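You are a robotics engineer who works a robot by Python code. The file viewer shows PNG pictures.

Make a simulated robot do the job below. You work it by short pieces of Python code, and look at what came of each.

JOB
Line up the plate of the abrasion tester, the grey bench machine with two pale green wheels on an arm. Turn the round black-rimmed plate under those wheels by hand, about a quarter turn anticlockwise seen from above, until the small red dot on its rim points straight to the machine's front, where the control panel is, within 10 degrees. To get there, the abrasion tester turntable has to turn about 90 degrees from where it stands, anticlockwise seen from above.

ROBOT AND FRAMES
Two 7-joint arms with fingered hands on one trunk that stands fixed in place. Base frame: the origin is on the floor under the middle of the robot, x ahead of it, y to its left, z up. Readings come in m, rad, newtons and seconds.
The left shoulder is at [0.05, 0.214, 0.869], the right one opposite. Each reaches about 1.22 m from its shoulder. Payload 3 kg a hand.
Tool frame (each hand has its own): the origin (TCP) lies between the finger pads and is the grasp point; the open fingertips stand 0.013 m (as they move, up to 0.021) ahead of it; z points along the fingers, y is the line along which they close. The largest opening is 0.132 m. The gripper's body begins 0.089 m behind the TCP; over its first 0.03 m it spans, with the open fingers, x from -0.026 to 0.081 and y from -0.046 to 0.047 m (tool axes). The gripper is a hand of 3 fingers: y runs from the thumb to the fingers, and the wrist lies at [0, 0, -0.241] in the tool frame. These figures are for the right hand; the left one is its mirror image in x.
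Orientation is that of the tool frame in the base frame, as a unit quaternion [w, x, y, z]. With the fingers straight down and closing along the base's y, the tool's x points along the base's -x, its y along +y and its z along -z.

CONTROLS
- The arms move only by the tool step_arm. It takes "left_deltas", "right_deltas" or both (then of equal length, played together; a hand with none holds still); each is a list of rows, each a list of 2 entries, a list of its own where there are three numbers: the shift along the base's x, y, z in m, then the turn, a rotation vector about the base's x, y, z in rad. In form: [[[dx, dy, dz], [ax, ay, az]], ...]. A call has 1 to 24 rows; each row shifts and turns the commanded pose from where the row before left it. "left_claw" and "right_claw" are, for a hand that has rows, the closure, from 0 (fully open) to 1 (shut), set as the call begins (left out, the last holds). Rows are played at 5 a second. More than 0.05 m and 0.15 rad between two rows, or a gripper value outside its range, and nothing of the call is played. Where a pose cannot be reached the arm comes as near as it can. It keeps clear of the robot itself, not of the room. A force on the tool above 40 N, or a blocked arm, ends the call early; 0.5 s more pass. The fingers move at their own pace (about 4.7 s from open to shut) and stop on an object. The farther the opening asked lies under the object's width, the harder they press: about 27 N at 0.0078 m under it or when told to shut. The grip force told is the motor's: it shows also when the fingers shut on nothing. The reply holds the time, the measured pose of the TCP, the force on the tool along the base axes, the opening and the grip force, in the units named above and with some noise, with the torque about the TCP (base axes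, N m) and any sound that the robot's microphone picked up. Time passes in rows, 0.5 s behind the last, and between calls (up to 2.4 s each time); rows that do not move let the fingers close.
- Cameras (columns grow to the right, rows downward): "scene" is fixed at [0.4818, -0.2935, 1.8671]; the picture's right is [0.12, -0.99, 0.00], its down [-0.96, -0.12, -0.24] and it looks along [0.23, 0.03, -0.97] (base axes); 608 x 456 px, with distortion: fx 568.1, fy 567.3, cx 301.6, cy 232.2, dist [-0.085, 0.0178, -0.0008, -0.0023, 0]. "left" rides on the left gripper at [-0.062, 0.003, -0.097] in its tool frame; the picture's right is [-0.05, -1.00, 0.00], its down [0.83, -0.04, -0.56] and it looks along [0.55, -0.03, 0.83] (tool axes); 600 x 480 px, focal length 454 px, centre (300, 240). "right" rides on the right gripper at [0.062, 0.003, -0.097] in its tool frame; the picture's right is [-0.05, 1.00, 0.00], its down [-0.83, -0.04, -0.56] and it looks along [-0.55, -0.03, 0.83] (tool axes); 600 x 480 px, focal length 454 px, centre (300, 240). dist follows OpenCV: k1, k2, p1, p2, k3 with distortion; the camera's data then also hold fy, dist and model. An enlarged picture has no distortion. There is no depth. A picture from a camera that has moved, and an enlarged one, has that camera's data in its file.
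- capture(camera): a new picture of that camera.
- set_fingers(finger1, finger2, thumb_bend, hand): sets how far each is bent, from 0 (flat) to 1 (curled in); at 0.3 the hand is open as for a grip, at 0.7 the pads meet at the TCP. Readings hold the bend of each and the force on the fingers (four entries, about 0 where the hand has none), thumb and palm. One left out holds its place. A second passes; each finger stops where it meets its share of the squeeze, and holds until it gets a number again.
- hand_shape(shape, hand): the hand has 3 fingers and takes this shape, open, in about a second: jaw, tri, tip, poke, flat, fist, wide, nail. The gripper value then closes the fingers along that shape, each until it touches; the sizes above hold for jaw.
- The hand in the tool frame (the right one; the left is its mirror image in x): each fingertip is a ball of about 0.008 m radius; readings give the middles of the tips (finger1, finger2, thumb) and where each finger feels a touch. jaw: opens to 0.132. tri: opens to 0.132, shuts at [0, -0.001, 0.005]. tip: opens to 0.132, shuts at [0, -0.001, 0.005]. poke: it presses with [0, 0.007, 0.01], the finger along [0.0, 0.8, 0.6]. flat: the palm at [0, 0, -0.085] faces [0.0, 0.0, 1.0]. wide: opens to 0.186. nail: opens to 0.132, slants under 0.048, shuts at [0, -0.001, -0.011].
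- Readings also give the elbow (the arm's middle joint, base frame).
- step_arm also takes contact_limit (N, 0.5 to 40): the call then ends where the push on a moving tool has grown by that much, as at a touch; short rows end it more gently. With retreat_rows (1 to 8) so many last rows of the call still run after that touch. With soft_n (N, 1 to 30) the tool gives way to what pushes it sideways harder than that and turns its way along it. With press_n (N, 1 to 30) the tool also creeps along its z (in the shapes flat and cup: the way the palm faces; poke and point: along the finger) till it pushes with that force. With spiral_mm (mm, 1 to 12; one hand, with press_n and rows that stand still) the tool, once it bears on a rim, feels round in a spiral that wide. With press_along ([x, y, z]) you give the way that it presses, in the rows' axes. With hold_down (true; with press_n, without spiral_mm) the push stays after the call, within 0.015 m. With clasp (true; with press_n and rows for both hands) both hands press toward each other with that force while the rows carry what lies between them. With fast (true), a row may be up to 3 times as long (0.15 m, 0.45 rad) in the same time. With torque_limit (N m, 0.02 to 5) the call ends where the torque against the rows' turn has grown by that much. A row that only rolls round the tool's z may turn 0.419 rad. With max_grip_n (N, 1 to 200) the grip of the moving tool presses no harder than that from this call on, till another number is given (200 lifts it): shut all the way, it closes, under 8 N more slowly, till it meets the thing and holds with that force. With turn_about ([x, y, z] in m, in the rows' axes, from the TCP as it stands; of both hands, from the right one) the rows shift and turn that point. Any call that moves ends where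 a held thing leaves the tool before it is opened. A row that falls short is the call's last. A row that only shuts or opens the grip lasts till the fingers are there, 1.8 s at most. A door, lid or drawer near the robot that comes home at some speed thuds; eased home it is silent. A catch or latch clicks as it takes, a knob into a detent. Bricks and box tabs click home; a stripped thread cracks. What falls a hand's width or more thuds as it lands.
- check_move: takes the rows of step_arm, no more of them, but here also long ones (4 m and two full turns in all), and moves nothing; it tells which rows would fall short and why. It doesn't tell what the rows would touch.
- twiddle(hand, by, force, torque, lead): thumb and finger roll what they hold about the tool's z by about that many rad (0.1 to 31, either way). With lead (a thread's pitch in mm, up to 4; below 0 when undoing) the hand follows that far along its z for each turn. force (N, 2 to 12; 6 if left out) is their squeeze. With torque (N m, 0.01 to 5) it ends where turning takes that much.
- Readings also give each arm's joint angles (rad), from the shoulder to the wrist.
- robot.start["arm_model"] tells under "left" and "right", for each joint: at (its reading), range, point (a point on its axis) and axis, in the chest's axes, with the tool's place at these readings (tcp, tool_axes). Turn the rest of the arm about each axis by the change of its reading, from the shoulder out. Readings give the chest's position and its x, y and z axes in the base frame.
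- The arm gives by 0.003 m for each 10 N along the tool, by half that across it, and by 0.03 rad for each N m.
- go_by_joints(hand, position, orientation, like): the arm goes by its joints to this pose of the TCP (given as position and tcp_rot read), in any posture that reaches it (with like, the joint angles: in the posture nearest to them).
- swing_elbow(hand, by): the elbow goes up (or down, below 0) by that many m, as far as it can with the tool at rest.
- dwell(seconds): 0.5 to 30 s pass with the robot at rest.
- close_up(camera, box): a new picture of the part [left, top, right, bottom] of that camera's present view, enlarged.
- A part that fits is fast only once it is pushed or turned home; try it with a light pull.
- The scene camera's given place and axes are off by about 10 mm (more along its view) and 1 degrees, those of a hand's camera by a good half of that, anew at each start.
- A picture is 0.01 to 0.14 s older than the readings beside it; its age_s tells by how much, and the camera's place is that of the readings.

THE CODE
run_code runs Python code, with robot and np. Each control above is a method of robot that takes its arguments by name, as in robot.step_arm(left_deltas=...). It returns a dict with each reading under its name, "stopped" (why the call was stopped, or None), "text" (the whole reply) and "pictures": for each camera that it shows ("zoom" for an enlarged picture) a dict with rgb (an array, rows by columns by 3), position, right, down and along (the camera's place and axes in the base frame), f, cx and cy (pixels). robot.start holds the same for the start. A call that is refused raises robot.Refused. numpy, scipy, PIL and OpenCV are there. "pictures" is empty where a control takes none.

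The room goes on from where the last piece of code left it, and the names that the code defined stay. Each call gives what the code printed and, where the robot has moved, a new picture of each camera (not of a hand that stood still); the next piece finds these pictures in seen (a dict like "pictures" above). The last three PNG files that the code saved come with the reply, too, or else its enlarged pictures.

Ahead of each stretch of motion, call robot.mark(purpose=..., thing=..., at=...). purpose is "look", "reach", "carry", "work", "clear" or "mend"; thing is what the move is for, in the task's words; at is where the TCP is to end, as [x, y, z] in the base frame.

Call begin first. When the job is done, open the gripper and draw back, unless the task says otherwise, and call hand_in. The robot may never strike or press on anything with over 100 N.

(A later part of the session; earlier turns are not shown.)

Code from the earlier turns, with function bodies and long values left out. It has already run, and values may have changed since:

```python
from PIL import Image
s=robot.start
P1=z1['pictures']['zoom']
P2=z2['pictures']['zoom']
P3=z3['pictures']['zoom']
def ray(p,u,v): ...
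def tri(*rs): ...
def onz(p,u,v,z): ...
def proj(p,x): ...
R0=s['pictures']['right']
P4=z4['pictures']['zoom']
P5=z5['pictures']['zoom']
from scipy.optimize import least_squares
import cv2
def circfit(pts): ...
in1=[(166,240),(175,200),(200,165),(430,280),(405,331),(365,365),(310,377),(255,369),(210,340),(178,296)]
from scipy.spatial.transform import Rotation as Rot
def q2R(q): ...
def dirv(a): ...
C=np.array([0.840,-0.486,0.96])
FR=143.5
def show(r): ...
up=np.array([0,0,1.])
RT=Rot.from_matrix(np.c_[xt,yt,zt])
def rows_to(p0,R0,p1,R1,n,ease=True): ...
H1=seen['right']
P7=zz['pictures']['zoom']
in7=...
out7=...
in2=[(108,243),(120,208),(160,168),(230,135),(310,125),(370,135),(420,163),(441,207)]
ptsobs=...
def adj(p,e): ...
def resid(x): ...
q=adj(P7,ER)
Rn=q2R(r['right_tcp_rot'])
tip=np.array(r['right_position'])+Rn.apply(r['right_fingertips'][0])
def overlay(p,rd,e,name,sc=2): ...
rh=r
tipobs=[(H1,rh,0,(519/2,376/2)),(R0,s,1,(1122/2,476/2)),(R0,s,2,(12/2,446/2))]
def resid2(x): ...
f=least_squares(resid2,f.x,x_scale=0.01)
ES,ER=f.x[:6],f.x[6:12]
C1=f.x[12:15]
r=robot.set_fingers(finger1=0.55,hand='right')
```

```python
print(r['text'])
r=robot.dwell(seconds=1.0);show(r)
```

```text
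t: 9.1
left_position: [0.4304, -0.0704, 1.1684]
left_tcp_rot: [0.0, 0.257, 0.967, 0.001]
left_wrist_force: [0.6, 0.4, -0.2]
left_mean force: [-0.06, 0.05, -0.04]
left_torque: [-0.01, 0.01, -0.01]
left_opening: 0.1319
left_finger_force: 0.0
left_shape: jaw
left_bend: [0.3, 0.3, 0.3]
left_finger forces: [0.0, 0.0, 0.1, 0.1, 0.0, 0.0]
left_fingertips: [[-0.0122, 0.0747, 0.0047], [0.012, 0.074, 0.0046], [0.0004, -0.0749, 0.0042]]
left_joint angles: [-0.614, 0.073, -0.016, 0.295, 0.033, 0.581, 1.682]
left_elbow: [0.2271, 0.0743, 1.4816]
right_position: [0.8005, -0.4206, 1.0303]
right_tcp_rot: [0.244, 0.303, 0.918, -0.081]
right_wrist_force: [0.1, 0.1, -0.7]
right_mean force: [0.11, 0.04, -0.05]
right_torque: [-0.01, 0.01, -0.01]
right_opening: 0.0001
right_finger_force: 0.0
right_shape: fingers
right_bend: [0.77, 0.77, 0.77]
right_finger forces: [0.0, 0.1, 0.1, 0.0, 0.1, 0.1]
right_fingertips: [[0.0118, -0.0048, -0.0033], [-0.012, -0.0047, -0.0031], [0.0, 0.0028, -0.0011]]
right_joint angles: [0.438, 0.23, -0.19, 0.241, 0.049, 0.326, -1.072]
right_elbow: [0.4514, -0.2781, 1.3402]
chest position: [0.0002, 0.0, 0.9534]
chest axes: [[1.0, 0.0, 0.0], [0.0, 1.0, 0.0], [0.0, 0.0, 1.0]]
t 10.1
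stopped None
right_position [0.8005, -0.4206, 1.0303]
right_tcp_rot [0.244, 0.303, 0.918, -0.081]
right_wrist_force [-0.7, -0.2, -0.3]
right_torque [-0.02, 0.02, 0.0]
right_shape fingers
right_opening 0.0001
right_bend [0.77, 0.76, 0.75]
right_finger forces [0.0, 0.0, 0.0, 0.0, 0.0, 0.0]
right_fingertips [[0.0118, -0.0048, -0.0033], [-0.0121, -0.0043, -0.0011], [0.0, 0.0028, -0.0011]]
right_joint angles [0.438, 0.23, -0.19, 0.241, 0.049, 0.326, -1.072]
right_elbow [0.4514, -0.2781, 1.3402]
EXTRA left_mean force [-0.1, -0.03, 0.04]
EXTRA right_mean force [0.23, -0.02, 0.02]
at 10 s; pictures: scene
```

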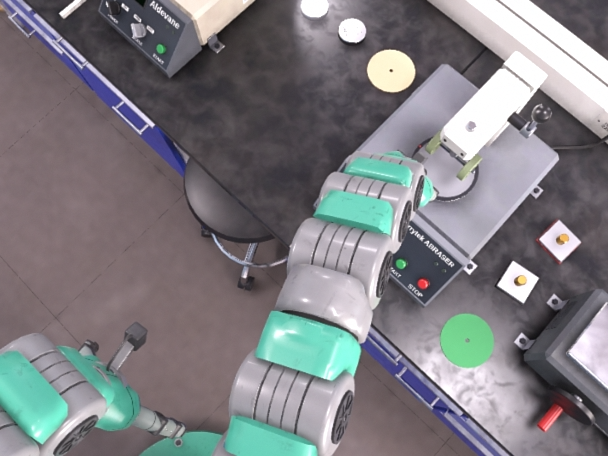

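```python
robot.mark(purpose='mend',thing='fingertips for turning the turntable',at=r['right_position'])
r=robot.set_fingers(finger1=0.5,finger2=0.5,thumb_bend=0.3,hand='right');show(r)
r=robot.dwell(seconds=0.5);show(r)
Image.fromarray(robot.capture(camera='right')['pictures']['right']['rgb']).save('a.png')
```

```text
t 11.4
stopped None
right_position [0.8005, -0.4206, 1.0303]
right_tcp_rot [0.244, 0.303, 0.918, -0.081]
right_wrist_force [-0.6, -0.5, -0.2]
right_torque [-0.02, 0.01, 0.02]
right_shape fingers
right_opening 0.0001
right_bend [0.78, 0.77, 0.73]
right_finger forces [0.0, 0.0, 0.1, 0.0, 0.1, 0.1]
right_fingertips [[0.0119, -0.0071, -0.0045], [-0.0124, -0.0054, -0.004], [0.0003, -0.0022, -0.0037]]
right_joint angles [0.438, 0.23, -0.19, 0.241, 0.049, 0.326, -1.072]
right_elbow [0.4514, -0.2781, 1.3402]
EXTRA left_mean force [0.02, -0.03, 0.26]
EXTRA right_mean force [-0.13, -0.03, 0.03]
t 11.9
stopped None
right_position [0.8005, -0.4206, 1.0303]
right_tcp_rot [0.244, 0.303, 0.918, -0.081]
right_wrist_force [0.6, 0.4, 0.6]
right_torque [0.0, -0.03, 0.03]
right_shape fingers
right_opening 0.0001
right_bend [0.78, 0.77, 0.72]
right_finger forces [0.0, 0.1, 0.1, 0.0, 0.1, 0.0]
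right_fingertips [[0.0119, -0.0071, -0.0045], [-0.0124, -0.0054, -0.004], [0.0003, -0.0023, -0.0017]]
right_joint angles [0.438, 0.23, -0.19, 0.241, 0.049, 0.326, -1.072]
right_elbow [0.4514, -0.2781, 1.3402]
EXTRA left_mean force [0.21, 0.12, -0.02]
EXTRA right_mean force [-0.15, 0.19, 0.44]
at 12 s; pictures: scene, a.png
```

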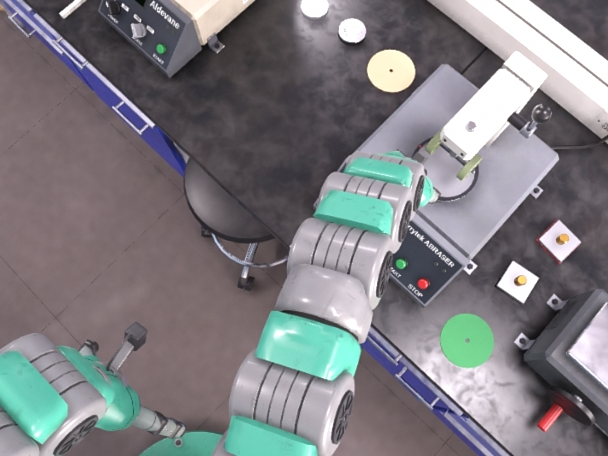

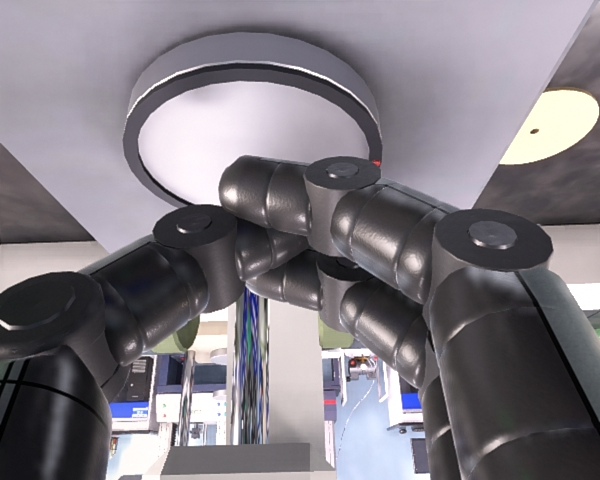

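```python
r=robot.hand_shape(shape='jaw',hand='right');show(r)
Image.fromarray(robot.capture(camera='right')['pictures']['right']['rgb']).save('a.png')
```

```text
t 12.8
stopped None
right_position [0.8005, -0.4206, 1.0303]
right_tcp_rot [0.244, 0.303, 0.918, -0.081]
right_wrist_force [0.4, -0.1, -0.3]
right_torque [-0.02, 0.02, -0.02]
right_shape jaw
right_opening 0.1319
right_bend [0.31, 0.31, 0.31]
right_finger forces [0.1, 0.1, 0.0, 0.0, 0.0, 0.0]
right_fingertips [[0.0127, 0.0734, 0.0053], [-0.0117, 0.0735, 0.0053], [0.0003, -0.0757, 0.0051]]
right_joint angles [0.438, 0.23, -0.19, 0.241, 0.049, 0.326, -1.072]
right_elbow [0.4514, -0.2781, 1.3402]
at 13 s; pictures: scene, right, a.png
```

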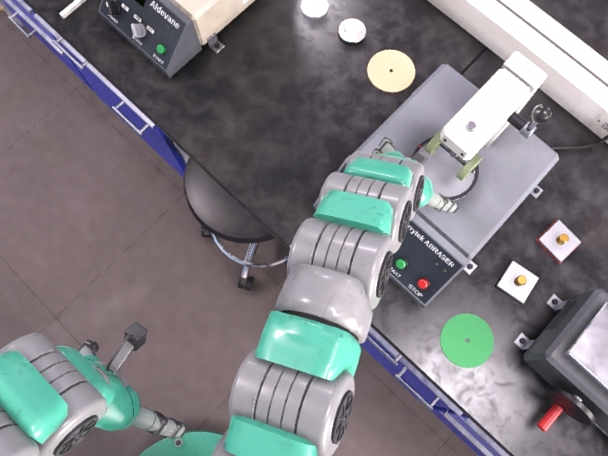

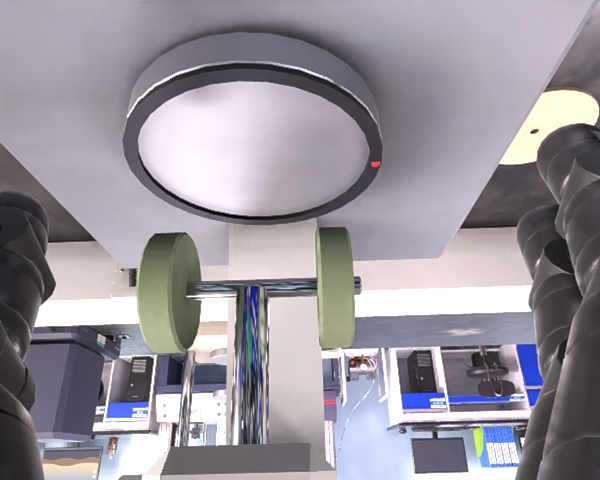

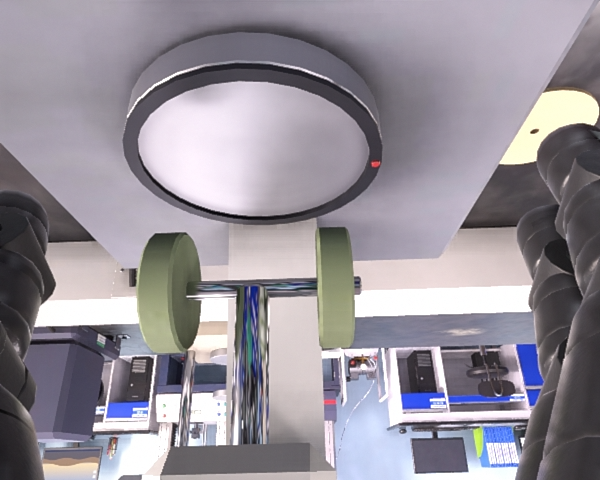

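```python
H2=seen['right'];rh2=r
def find_dot(p,near,rad=25):
    im=p['rgb'].astype(float);red=im[...,0]-np.maximum(im[...,1],im[...,2])
    yy,xx=np.mgrid[:im.shape[0],:im.shape[1]]
    m=(red>50)&((xx-near[0])**2+(yy-near[1])**2<rad**2)
    return (xx[m].mean(),yy[m].mean(),m.sum()) if m.sum() else None
def dot_angle(p,e,guess,rad=60):
    q=adj(p,e);u=find_dot(p,proj(q,C1+0.056*dirv(guess)),rad)
    if u is None: return None
    d=onz(q,u[0],u[1],C1[2]+0.0005)-C1
    return np.degrees(np.arctan2(d[1],d[0])),np.linalg.norm(d),u
print(dot_angle(H2,ER,53))
q=adj(H2,ER)
FR=143.3;fr=dirv(FR);lf=dirv(FR-90)
def loc(x): d=x-C1;return np.array([d@fr,d@lf,d[2]])
a,e=tri(ray(q,359,285),ray(adj(P1,ES),249,118));print('axle L',loc(a),e)
a2,e=tri(ray(adj(P2,ER),184,407),ray(adj(P1,ES),429,265));print('axle R',loc(a2),e)
print('wheel radius',(349-227)/2/q['f']*((a-q['position'])@q['along']))
b,e=tri(ray(q,440,257),ray(adj(P3,ES),322,44));print('top back corner',loc(b),e)
im=cv2.resize(H2['rgb'],None,fx=2,fy=2,interpolation=cv2.INTER_CUBIC)
for an in range(0,360,10):
    for rr in (0.053,0.0587):
        u=proj(q,C1+rr*dirv(an))*2;cv2.circle(im,(int(u[0]),int(u[1])),2,(0,255,0),-1)
Image.fromarray(im).save('a.png')
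RC=0.043;A0=FR-46
th=np.array([0,-0.0754,0.0045])
pre=C1+RC*dirv(A0)+up*(-0.003+0.008+0.008)-RT.apply(th)
rows=rows_to(r['right_position'],RT,pre,RT,8)
print(pre,robot.check_move(right_deltas=rows)['text'])
print([loc(pre+RT.apply(t)) for t in r['right_fingertips']])
```

```text
(np.float64(52.453376873312955), np.float64(0.05568210736657581), (np.float64(374.9818181818182), np.float64(163.43636363636364), np.int64(55)))
axle L [-0.0014  0.0437  0.0603] [0.0002487953173810306, 0.0002487953173810654]
axle R [-0.002  -0.0432  0.0603] [3.568494377591382e-05, 3.5684943776135685e-05]
wheel radius 0.02506020368220656
top back corner [-0.1697  0.1312 -0.0245] [0.0012295846062791323, 0.00122958460627915]
[ 0.8849 -0.3752  0.9769] every row is in reach
right fingertips at the last pose, as now bent (base frame): [[0.923, -0.312, 0.965], [0.939, -0.324, 0.977], [0.843, -0.437, 0.971]]
[array([0.041 , 0.1797, 0.006 ]), array([0.0199, 0.1799, 0.0182]), array([0.0298, 0.0306, 0.0123])]
at 13 s; pictures: scene, a.png
```

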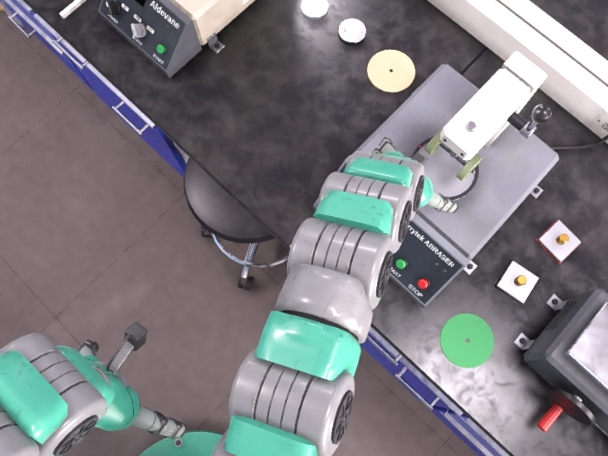

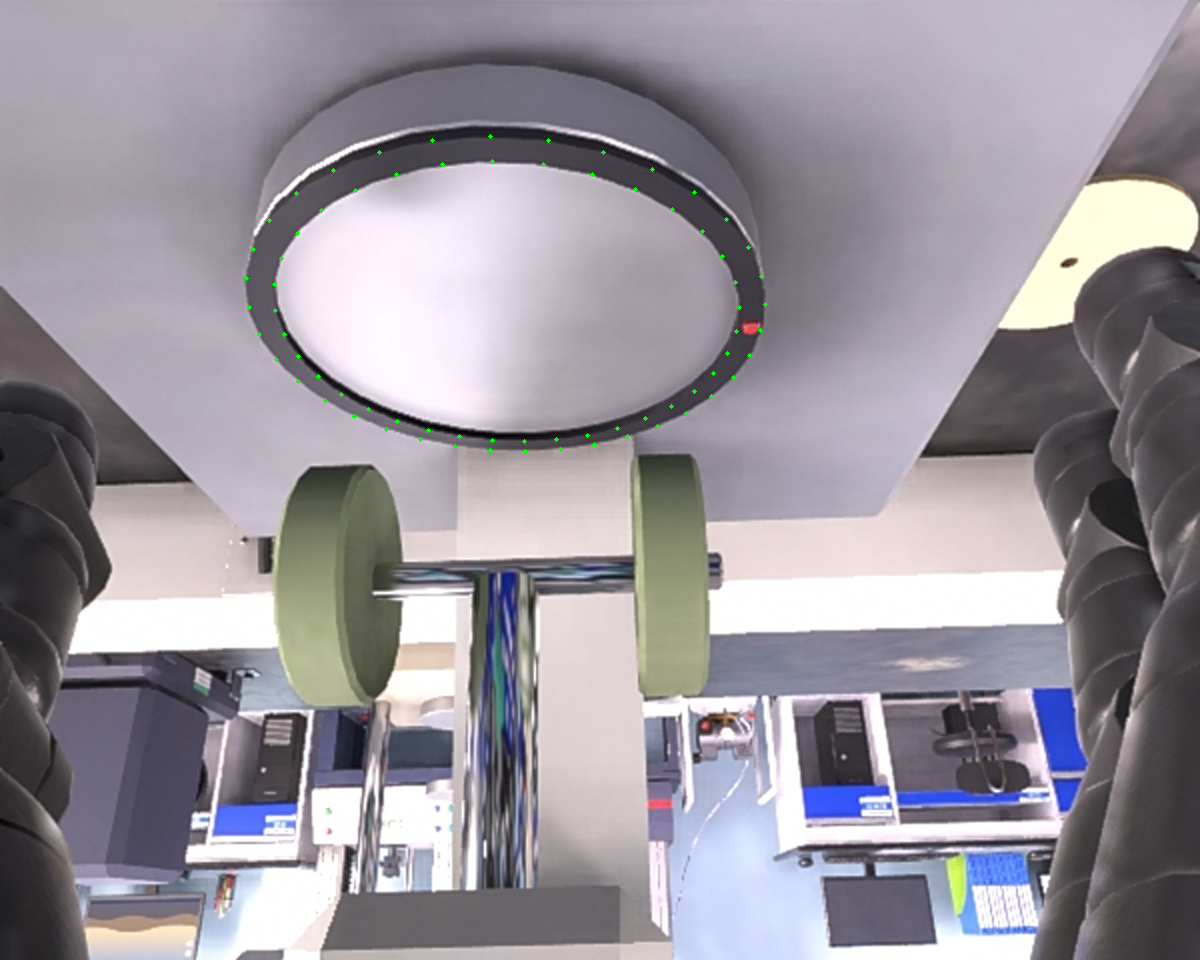

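```python
robot.mark(purpose='reach',thing='abrasion tester turntable',at=(pre-up*0.008).tolist())
r=robot.step_arm(right_deltas=rows);show(r)
if r['stopped'] is None and np.linalg.norm(r['right_wrist_force'])<2.5:
    r=robot.step_arm(right_deltas=[[[0,0,-0.002],[0,0,0]]]*7,contact_limit=3);show(r)
def thumb(r): return np.array(r['right_position'])+q2R(r['right_tcp_rot']).apply(r['right_fingertips'][2])
print(loc(thumb(r)))
```

```text
t 14.8
stopped None
right_position [0.884, -0.375, 0.9778]
right_tcp_rot [0.243, 0.303, 0.918, -0.082]
right_wrist_force [-0.6, 0.0, -0.3]
right_torque [0.02, -0.01, 0.01]
right_shape jaw
right_opening 0.1317
right_bend [0.3, 0.3, 0.3]
right_finger forces [0.1, 0.0, 0.0, 0.0, 0.1, 0.0]
right_fingertips [[0.0118, 0.0733, 0.0049], [-0.0119, 0.074, 0.0048], [-0.0001, -0.0749, 0.0034]]
right_joint angles [0.492, 0.34, -0.265, 0.11, -0.049, 0.4, -0.897]
right_elbow [0.5198, -0.2711, 1.2542]
EXTRA right joints allow a turn about the tool's z of [3.84, -2.094]
t 16.7
stopped stopped in row 7 (right hand): the force on the tool changed by as much as was asked; the commanded pose now lies on the row's line, as far along as the tool got
right_position [0.8845, -0.3753, 0.9661]
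right_tcp_rot [0.245, 0.301, 0.918, -0.082]
right_wrist_force [0.5, -0.6, 1.4]
right_torque [-0.05, 0.07, 0.01]
right_shape jaw
right_opening 0.1318
right_bend [0.3, 0.3, 0.3]
right_finger forces [0.1, 0.0, 0.0, 0.0, 1.1, 0.0]
right_fingertips [[0.0118, 0.0733, 0.0049], [-0.0119, 0.074, 0.0048], [-0.0001, -0.0769, 0.0044]]
right_joint angles [0.49, 0.34, -0.267, 0.119, -0.051, 0.389, -0.892]
right_elbow [0.5229, -0.2741, 1.2495]
EXTRA right_touch [None, None, [0.0066, -0.0731, 0.007]]
EXTRA right joints allow a turn about the tool's z of [3.84, -2.094]
EXTRA stopped in row 7 (right hand) the force on the tool changed by as much as was asked; the commanded pose now lies on the row's line, as far along as the tool got
[0.0299 0.0291 0.0026]
at 17 s; pictures: scene, right
```

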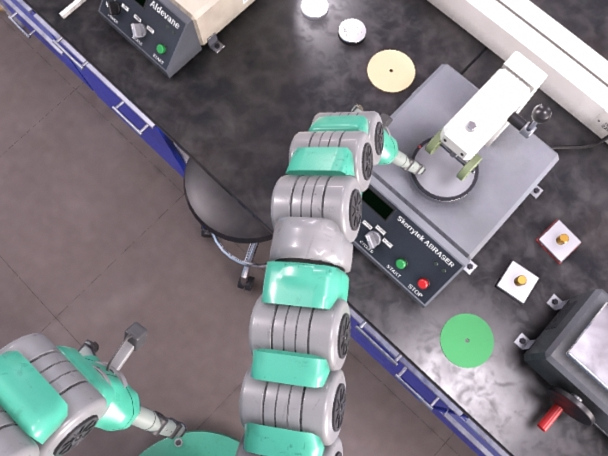

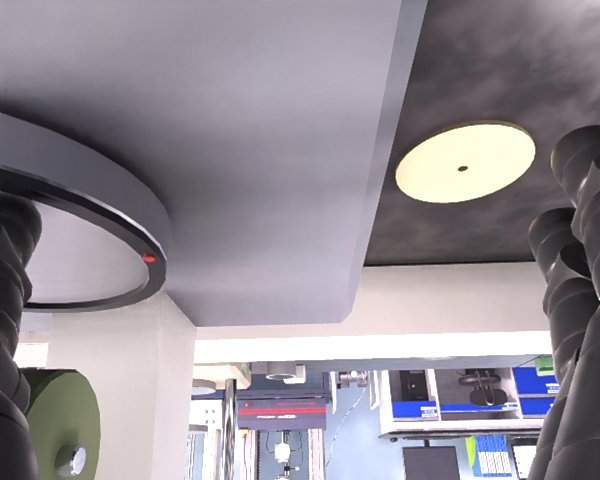

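```python
print('dot',dot_angle(seen['right'],ER,53))
def arc(a0,a1,n,rad):
    A=np.linspace(a0,a1,n+1)
    return [[(rad*(dirv(b)-dirv(a))).tolist(),[0,0,0]] for a,b in zip(A[:-1],A[1:])]
def polar(x): d=x-C1;return np.degrees(np.arctan2(d[1],d[0]))%360,np.hypot(d[0],d[1]),d[2]
print(polar(thumb(r)))
A0=polar(thumb(r))[0];RC=0.042
robot.mark(purpose='work',thing='abrasion tester turntable',at=(np.array(r['right_position'])+RC*(dirv(A0+91)-dirv(A0))).tolist())
r=robot.step_arm(right_deltas=[[[0,0,0],[0,0,0]]]*2+arc(A0,A0+40,8,RC),press_n=4,press_along=[0,0,-1]);show(r)
print('thumb',polar(thumb(r)))
p=robot.capture(camera='right')['pictures']['right'];print('dot',dot_angle(p,ER,80,150))
z=robot.close_up(camera='scene',box=[385,110,505,215])['pictures']['zoom'];print('dot scene',dot_angle(z,ES,80,150))
```

```text
dot (np.float64(54.71142710542217), np.float64(0.058070286765494625), (np.float64(148.5125), np.float64(257.7125), np.int64(80)))
(np.float64(99.07320711969733), np.float64(0.0417750535972801), np.float64(0.002576792602142386))
t 19.0
stopped None
right_position [0.8594, -0.389, 0.9661]
right_tcp_rot [0.246, 0.3, 0.918, -0.083]
right_wrist_force [1.8, 0.3, 3.0]
right_torque [-0.16, 0.13, 0.08]
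right_shape jaw
right_opening 0.1318
right_bend [0.3, 0.3, 0.3]
right_finger forces [0.0, 0.0, 0.1, 0.0, 2.7, 0.0]
right_fingertips [[0.0118, 0.0733, 0.0049], [-0.0119, 0.074, 0.0048], [0.0, -0.075, 0.0038]]
right_joint angles [0.487, 0.304, -0.26, 0.175, 0.003, 0.346, -0.932]
right_elbow [0.5027, -0.2694, 1.2727]
EXTRA right_touch [None, None, [0.0061, -0.0775, 0.0091]]
EXTRA right joints allow a turn about the tool's z of [3.84, -2.094]
thumb (np.float64(136.4664767843219), np.float64(0.04245059108367582), np.float64(0.003175345389627715))
dot (np.float64(76.54481509997198), np.float64(0.0573535002322187), (np.float64(207.8735632183908), np.float64(244.27586206896552), np.int64(87)))
dot scene (np.float64(74.30193773189713), np.float64(0.056301472519924636), (np.float64(166.109756097561), np.float64(201.1341463414634), np.int64(82)))
at 19 s; pictures: scene, right, 040_zoom.png
```

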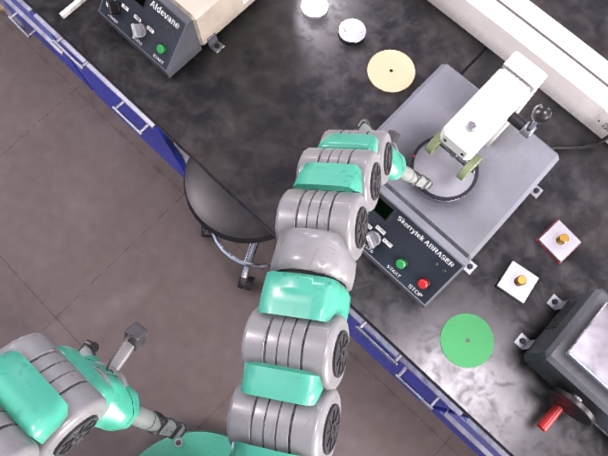

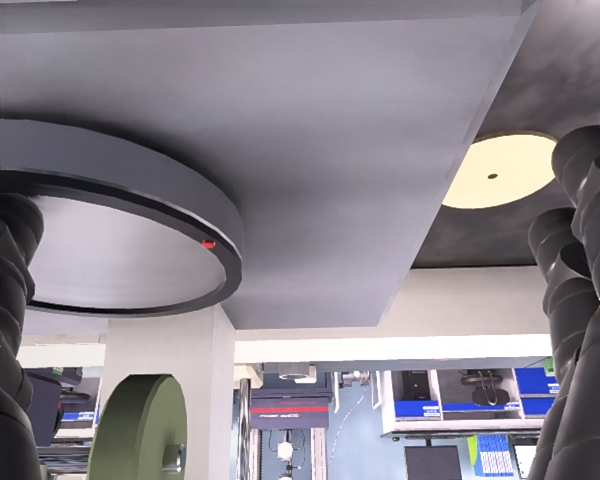

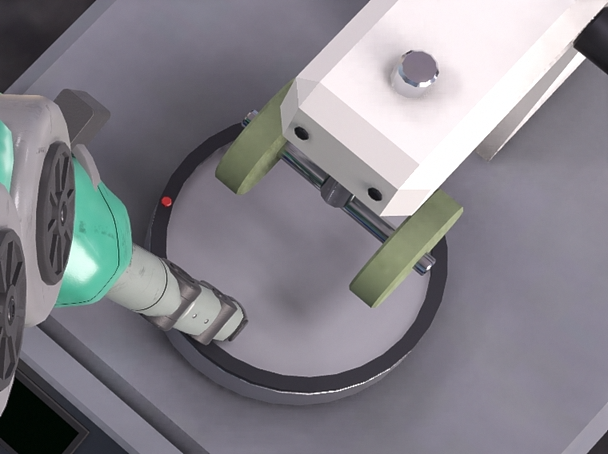

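```python
A1=138.0
robot.mark(purpose='work',thing='abrasion tester turntable',at=(np.array(r['right_position'])+RC*(dirv(A1+69)-dirv(A1))).tolist())
r=robot.step_arm(right_deltas=[[[0,0,0],[0,0,0]]]*4+arc(A1,A1+54,12,RC),press_n=8,press_along=[0,0,-1]);show(r)
print('thumb',polar(thumb(r)))
p=robot.capture(camera='right')['pictures']['right'];print('dot',dot_angle(p,ER,120,150))
z=robot.close_up(camera='scene',box=[385,110,505,215])['pictures']['zoom'];print('dot scene',dot_angle(z,ES,120,150))
```

```text
t 22.8
stopped None
right_position [0.8497, -0.4257, 0.9659]
right_tcp_rot [0.245, 0.299, 0.918, -0.089]
right_wrist_force [2.3, 0.6, 7.0]
right_torque [-0.49, 0.31, 0.11]
right_shape jaw
right_opening 0.1318
right_bend [0.3, 0.3, 0.3]
right_finger forces [0.1, 0.0, 0.0, 0.0, 7.7, 0.0]
right_fingertips [[0.0118, 0.0733, 0.0049], [-0.0119, 0.074, 0.0048], [-0.0005, -0.0762, 0.0037]]
right_joint angles [0.503, 0.298, -0.241, 0.187, 0.0, 0.332, -0.991]
right_elbow [0.499, -0.2903, 1.2755]
EXTRA right_touch [None, None, [0.0048, -0.0828, 0.0097]]
EXTRA right joints allow a turn about the tool's z of [3.84, -1.92]
thumb (np.float64(191.88345376708097), np.float64(0.041865631365043156), np.float64(0.004245579036443958))
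dot (np.float64(115.7188235756525), np.float64(0.05712117801239307), (np.float64(201.77540106951872), np.float64(166.80748663101605), np.int64(187)))
dot scene None
at 23 s; pictures: scene, right, 044_zoom.png
```

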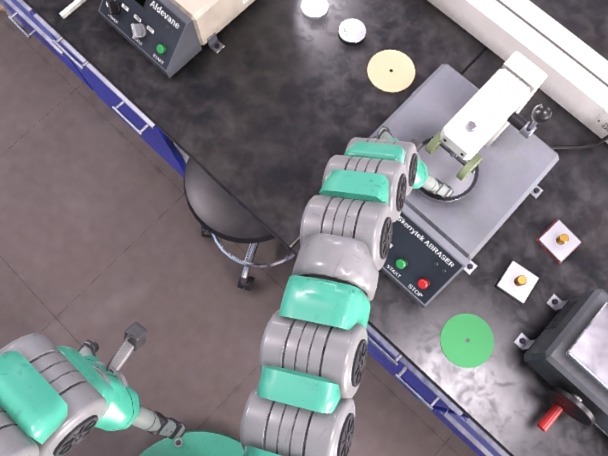

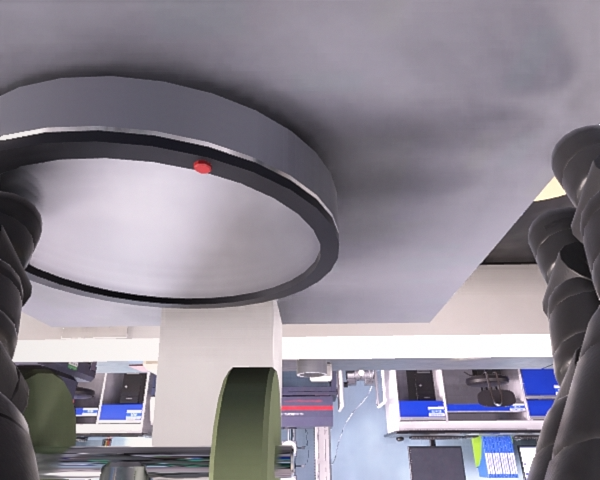

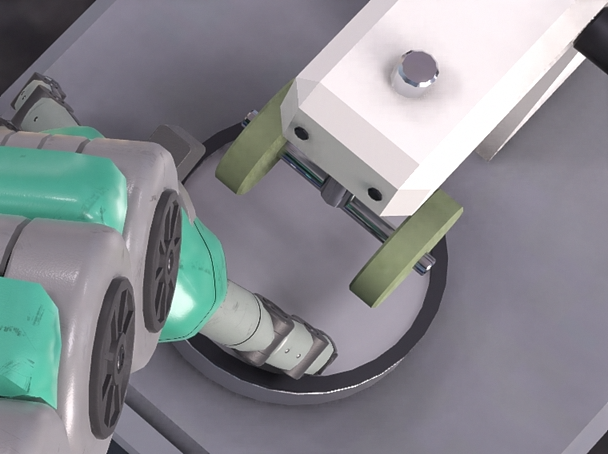

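```python
def turnrows(p0,deg,n):
    out=[];p=np.array(p0)
    Rs=Rot.from_rotvec(up*np.radians(deg)/n)
    for i in range(n):
        p2=C1+Rs.apply(p-C1);out.append([(p2-p).tolist(),Rs.as_rotvec().tolist()]);p=p2
    return out,p
rows,pe=turnrows(r['right_position'],28,7)
ck=robot.check_move(right_deltas=rows);print(ck['text'])
if ck['text'].startswith('every row'):
    robot.mark(purpose='work',thing='abrasion tester turntable',at=pe.tolist())
    r=robot.step_arm(right_deltas=rows,press_n=8,press_along=[0,0,-1]);show(r)
    print('thumb',polar(thumb(r)))
    p=robot.capture(camera='right')['pictures']['right'];print('dot',dot_angle(p,ER,140,150))
    z=robot.close_up(camera='scene',box=[385,110,505,215])['pictures']['zoom'];print('dot scene',dot_angle(z,ES,140,150))
```

```text
every row is in reach
right fingertips at the last pose, as now bent (base frame): [[0.827, -0.357, 0.951], [0.847, -0.36, 0.963], [0.814, -0.507, 0.958]]
t 24.8
stopped None
right_position [0.8241, -0.4318, 0.9644]
right_tcp_rot [0.259, 0.071, 0.963, -0.031]
right_wrist_force [-0.3, -0.1, 8.4]
right_torque [-0.69, 0.11, -0.08]
right_shape jaw
right_opening 0.1318
right_bend [0.3, 0.3, 0.3]
right_finger forces [0.0, 0.1, 0.0, 0.0, 8.7, 0.0]
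right_fingertips [[0.0118, 0.0733, 0.0049], [-0.0119, 0.074, 0.0048], [-0.0005, -0.0762, 0.0037]]
right_joint angles [0.365, 0.258, -0.056, 0.272, 0.169, 0.25, -1.782]
right_elbow [0.4671, -0.3356, 1.3102]
EXTRA right_touch [None, None, [0.0044, -0.0831, 0.0099]]
EXTRA right joints allow a turn about the tool's z of [4.712, -1.222]
thumb (np.float64(220.29386542351924), np.float64(0.04276342288508955), np.float64(0.003205191680313413))
dot (np.float64(144.84931815271918), np.float64(0.05407892169444375), (np.float64(199.30456852791878), np.float64(168.69543147208122), np.int64(197)))
dot scene None
at 25 s; pictures: scene, right, 049_zoom.png
```

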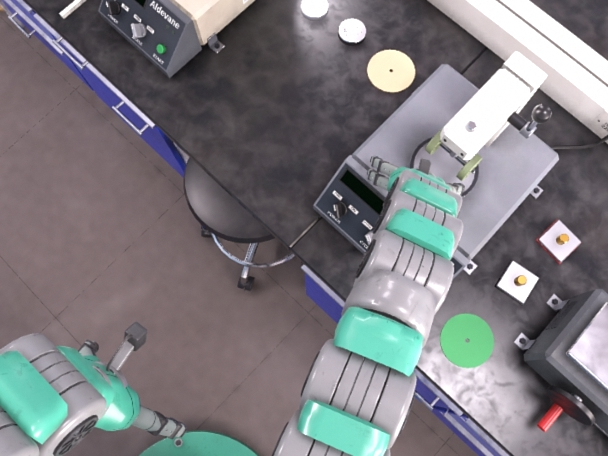

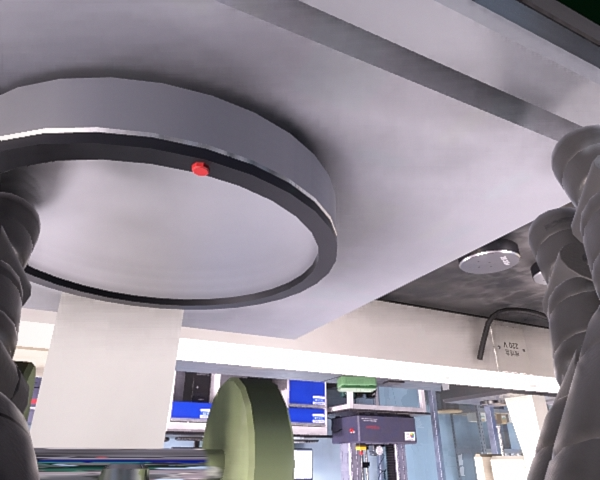

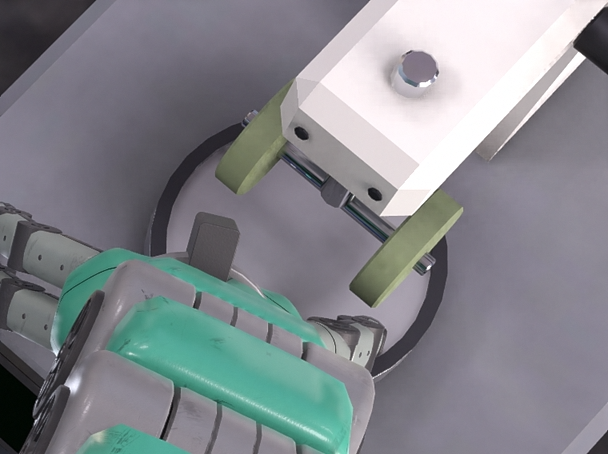

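```python
p0=np.array(r['right_position']);Rn=q2R(r['right_tcp_rot'])
away=dirv(160)
steps=[(0,0.004),(0.001,0.006),(0.008,0.010),(0.018,0.018),(0.028,0.024),(0.034,0.026),(0.034,0.024),(0.028,0.018),(0.018,0.010),(0.007,0.004)]
rows=[[(away*a+up*b).tolist(),[0,0,0]] for a,b in steps]
pe=p0+sum(np.array(x[0]) for x in rows)
ck=robot.check_move(right_deltas=rows);print(pe,ck['text'])
robot.mark(purpose='clear',thing='abrasion tester turntable',at=pe.tolist())
r=robot.step_arm(right_deltas=rows);show(r)
p=robot.capture(camera='right')['pictures']['right'];print('dot',dot_angle(p,ER,143,60))
z=robot.close_up(camera='scene',box=[385,110,505,215])['pictures']['zoom'];print('dot scene',dot_angle(z,ES,143,100))
zb=robot.close_up(camera='scene',box=[300,40,580,320])['pictures']['zoom']
Image.fromarray(z['rgb']).save('a.png');Image.fromarray(zb['rgb']).save('b.png')
```

```text
[ 0.6587 -0.3716  1.1084] every row is in reach
right fingertips at the last pose, as now bent (base frame): [[0.662, -0.297, 1.095], [0.682, -0.3, 1.107], [0.649, -0.447, 1.102]]
t 27.3
stopped None
right_position [0.6591, -0.3711, 1.1052]
right_tcp_rot [0.259, 0.075, 0.963, -0.021]
right_wrist_force [-0.1, 0.1, 0.3]
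right_torque [-0.02, -0.03, 0.0]
right_shape jaw
right_opening 0.1318
right_bend [0.3, 0.3, 0.3]
right_finger forces [0.1, 0.0, 0.0, 0.0, 0.0, 0.1]
right_fingertips [[0.0118, 0.0733, 0.0049], [-0.0119, 0.074, 0.0048], [0.0, -0.0756, 0.0041]]
right_joint angles [0.314, 0.075, -0.023, 0.396, 0.159, 0.271, -1.789]
right_elbow [0.2958, -0.2778, 1.4381]
EXTRA right joints allow a turn about the tool's z of [5.236, -1.571]
dot (np.float64(143.89702185607408), np.float64(0.05516653637525601), (np.float64(226.16666666666666), np.float64(145.8), np.int64(30)))
dot scene (np.float64(141.77649512184277), np.float64(0.0554996229272333), (np.float64(206.05882352941177), np.float64(344.4823529411765), np.int64(85)))
at 27 s; pictures: scene, right, a.png, b.png
```

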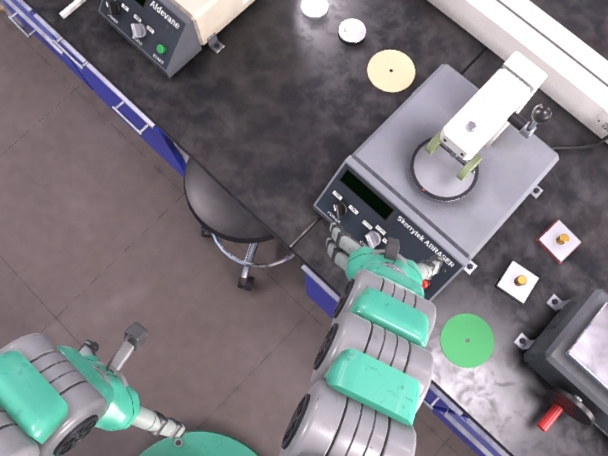

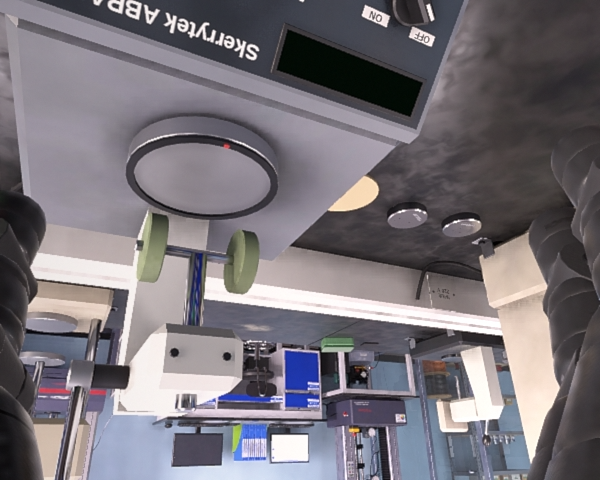

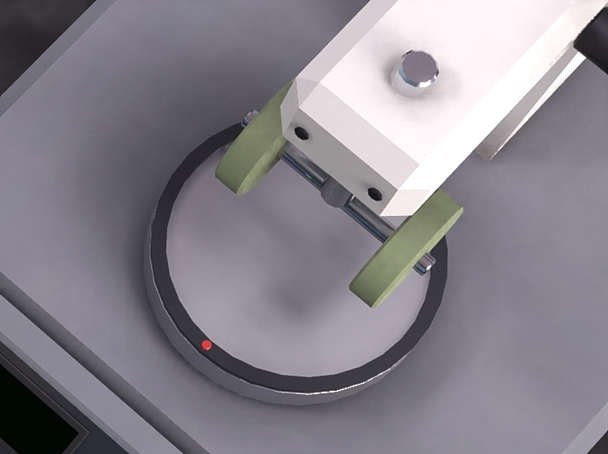

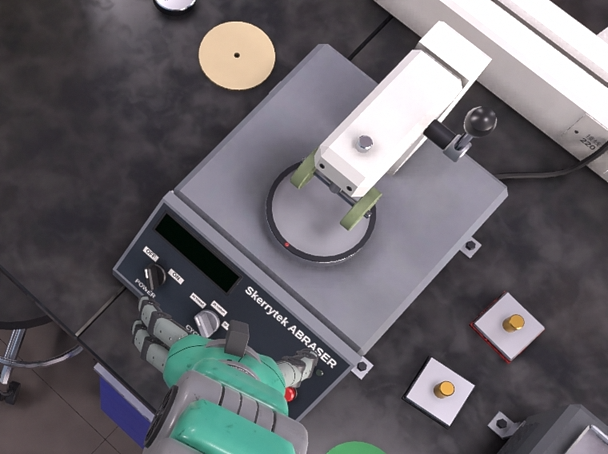

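Request:
hand_in()

```text
Handed in.
```

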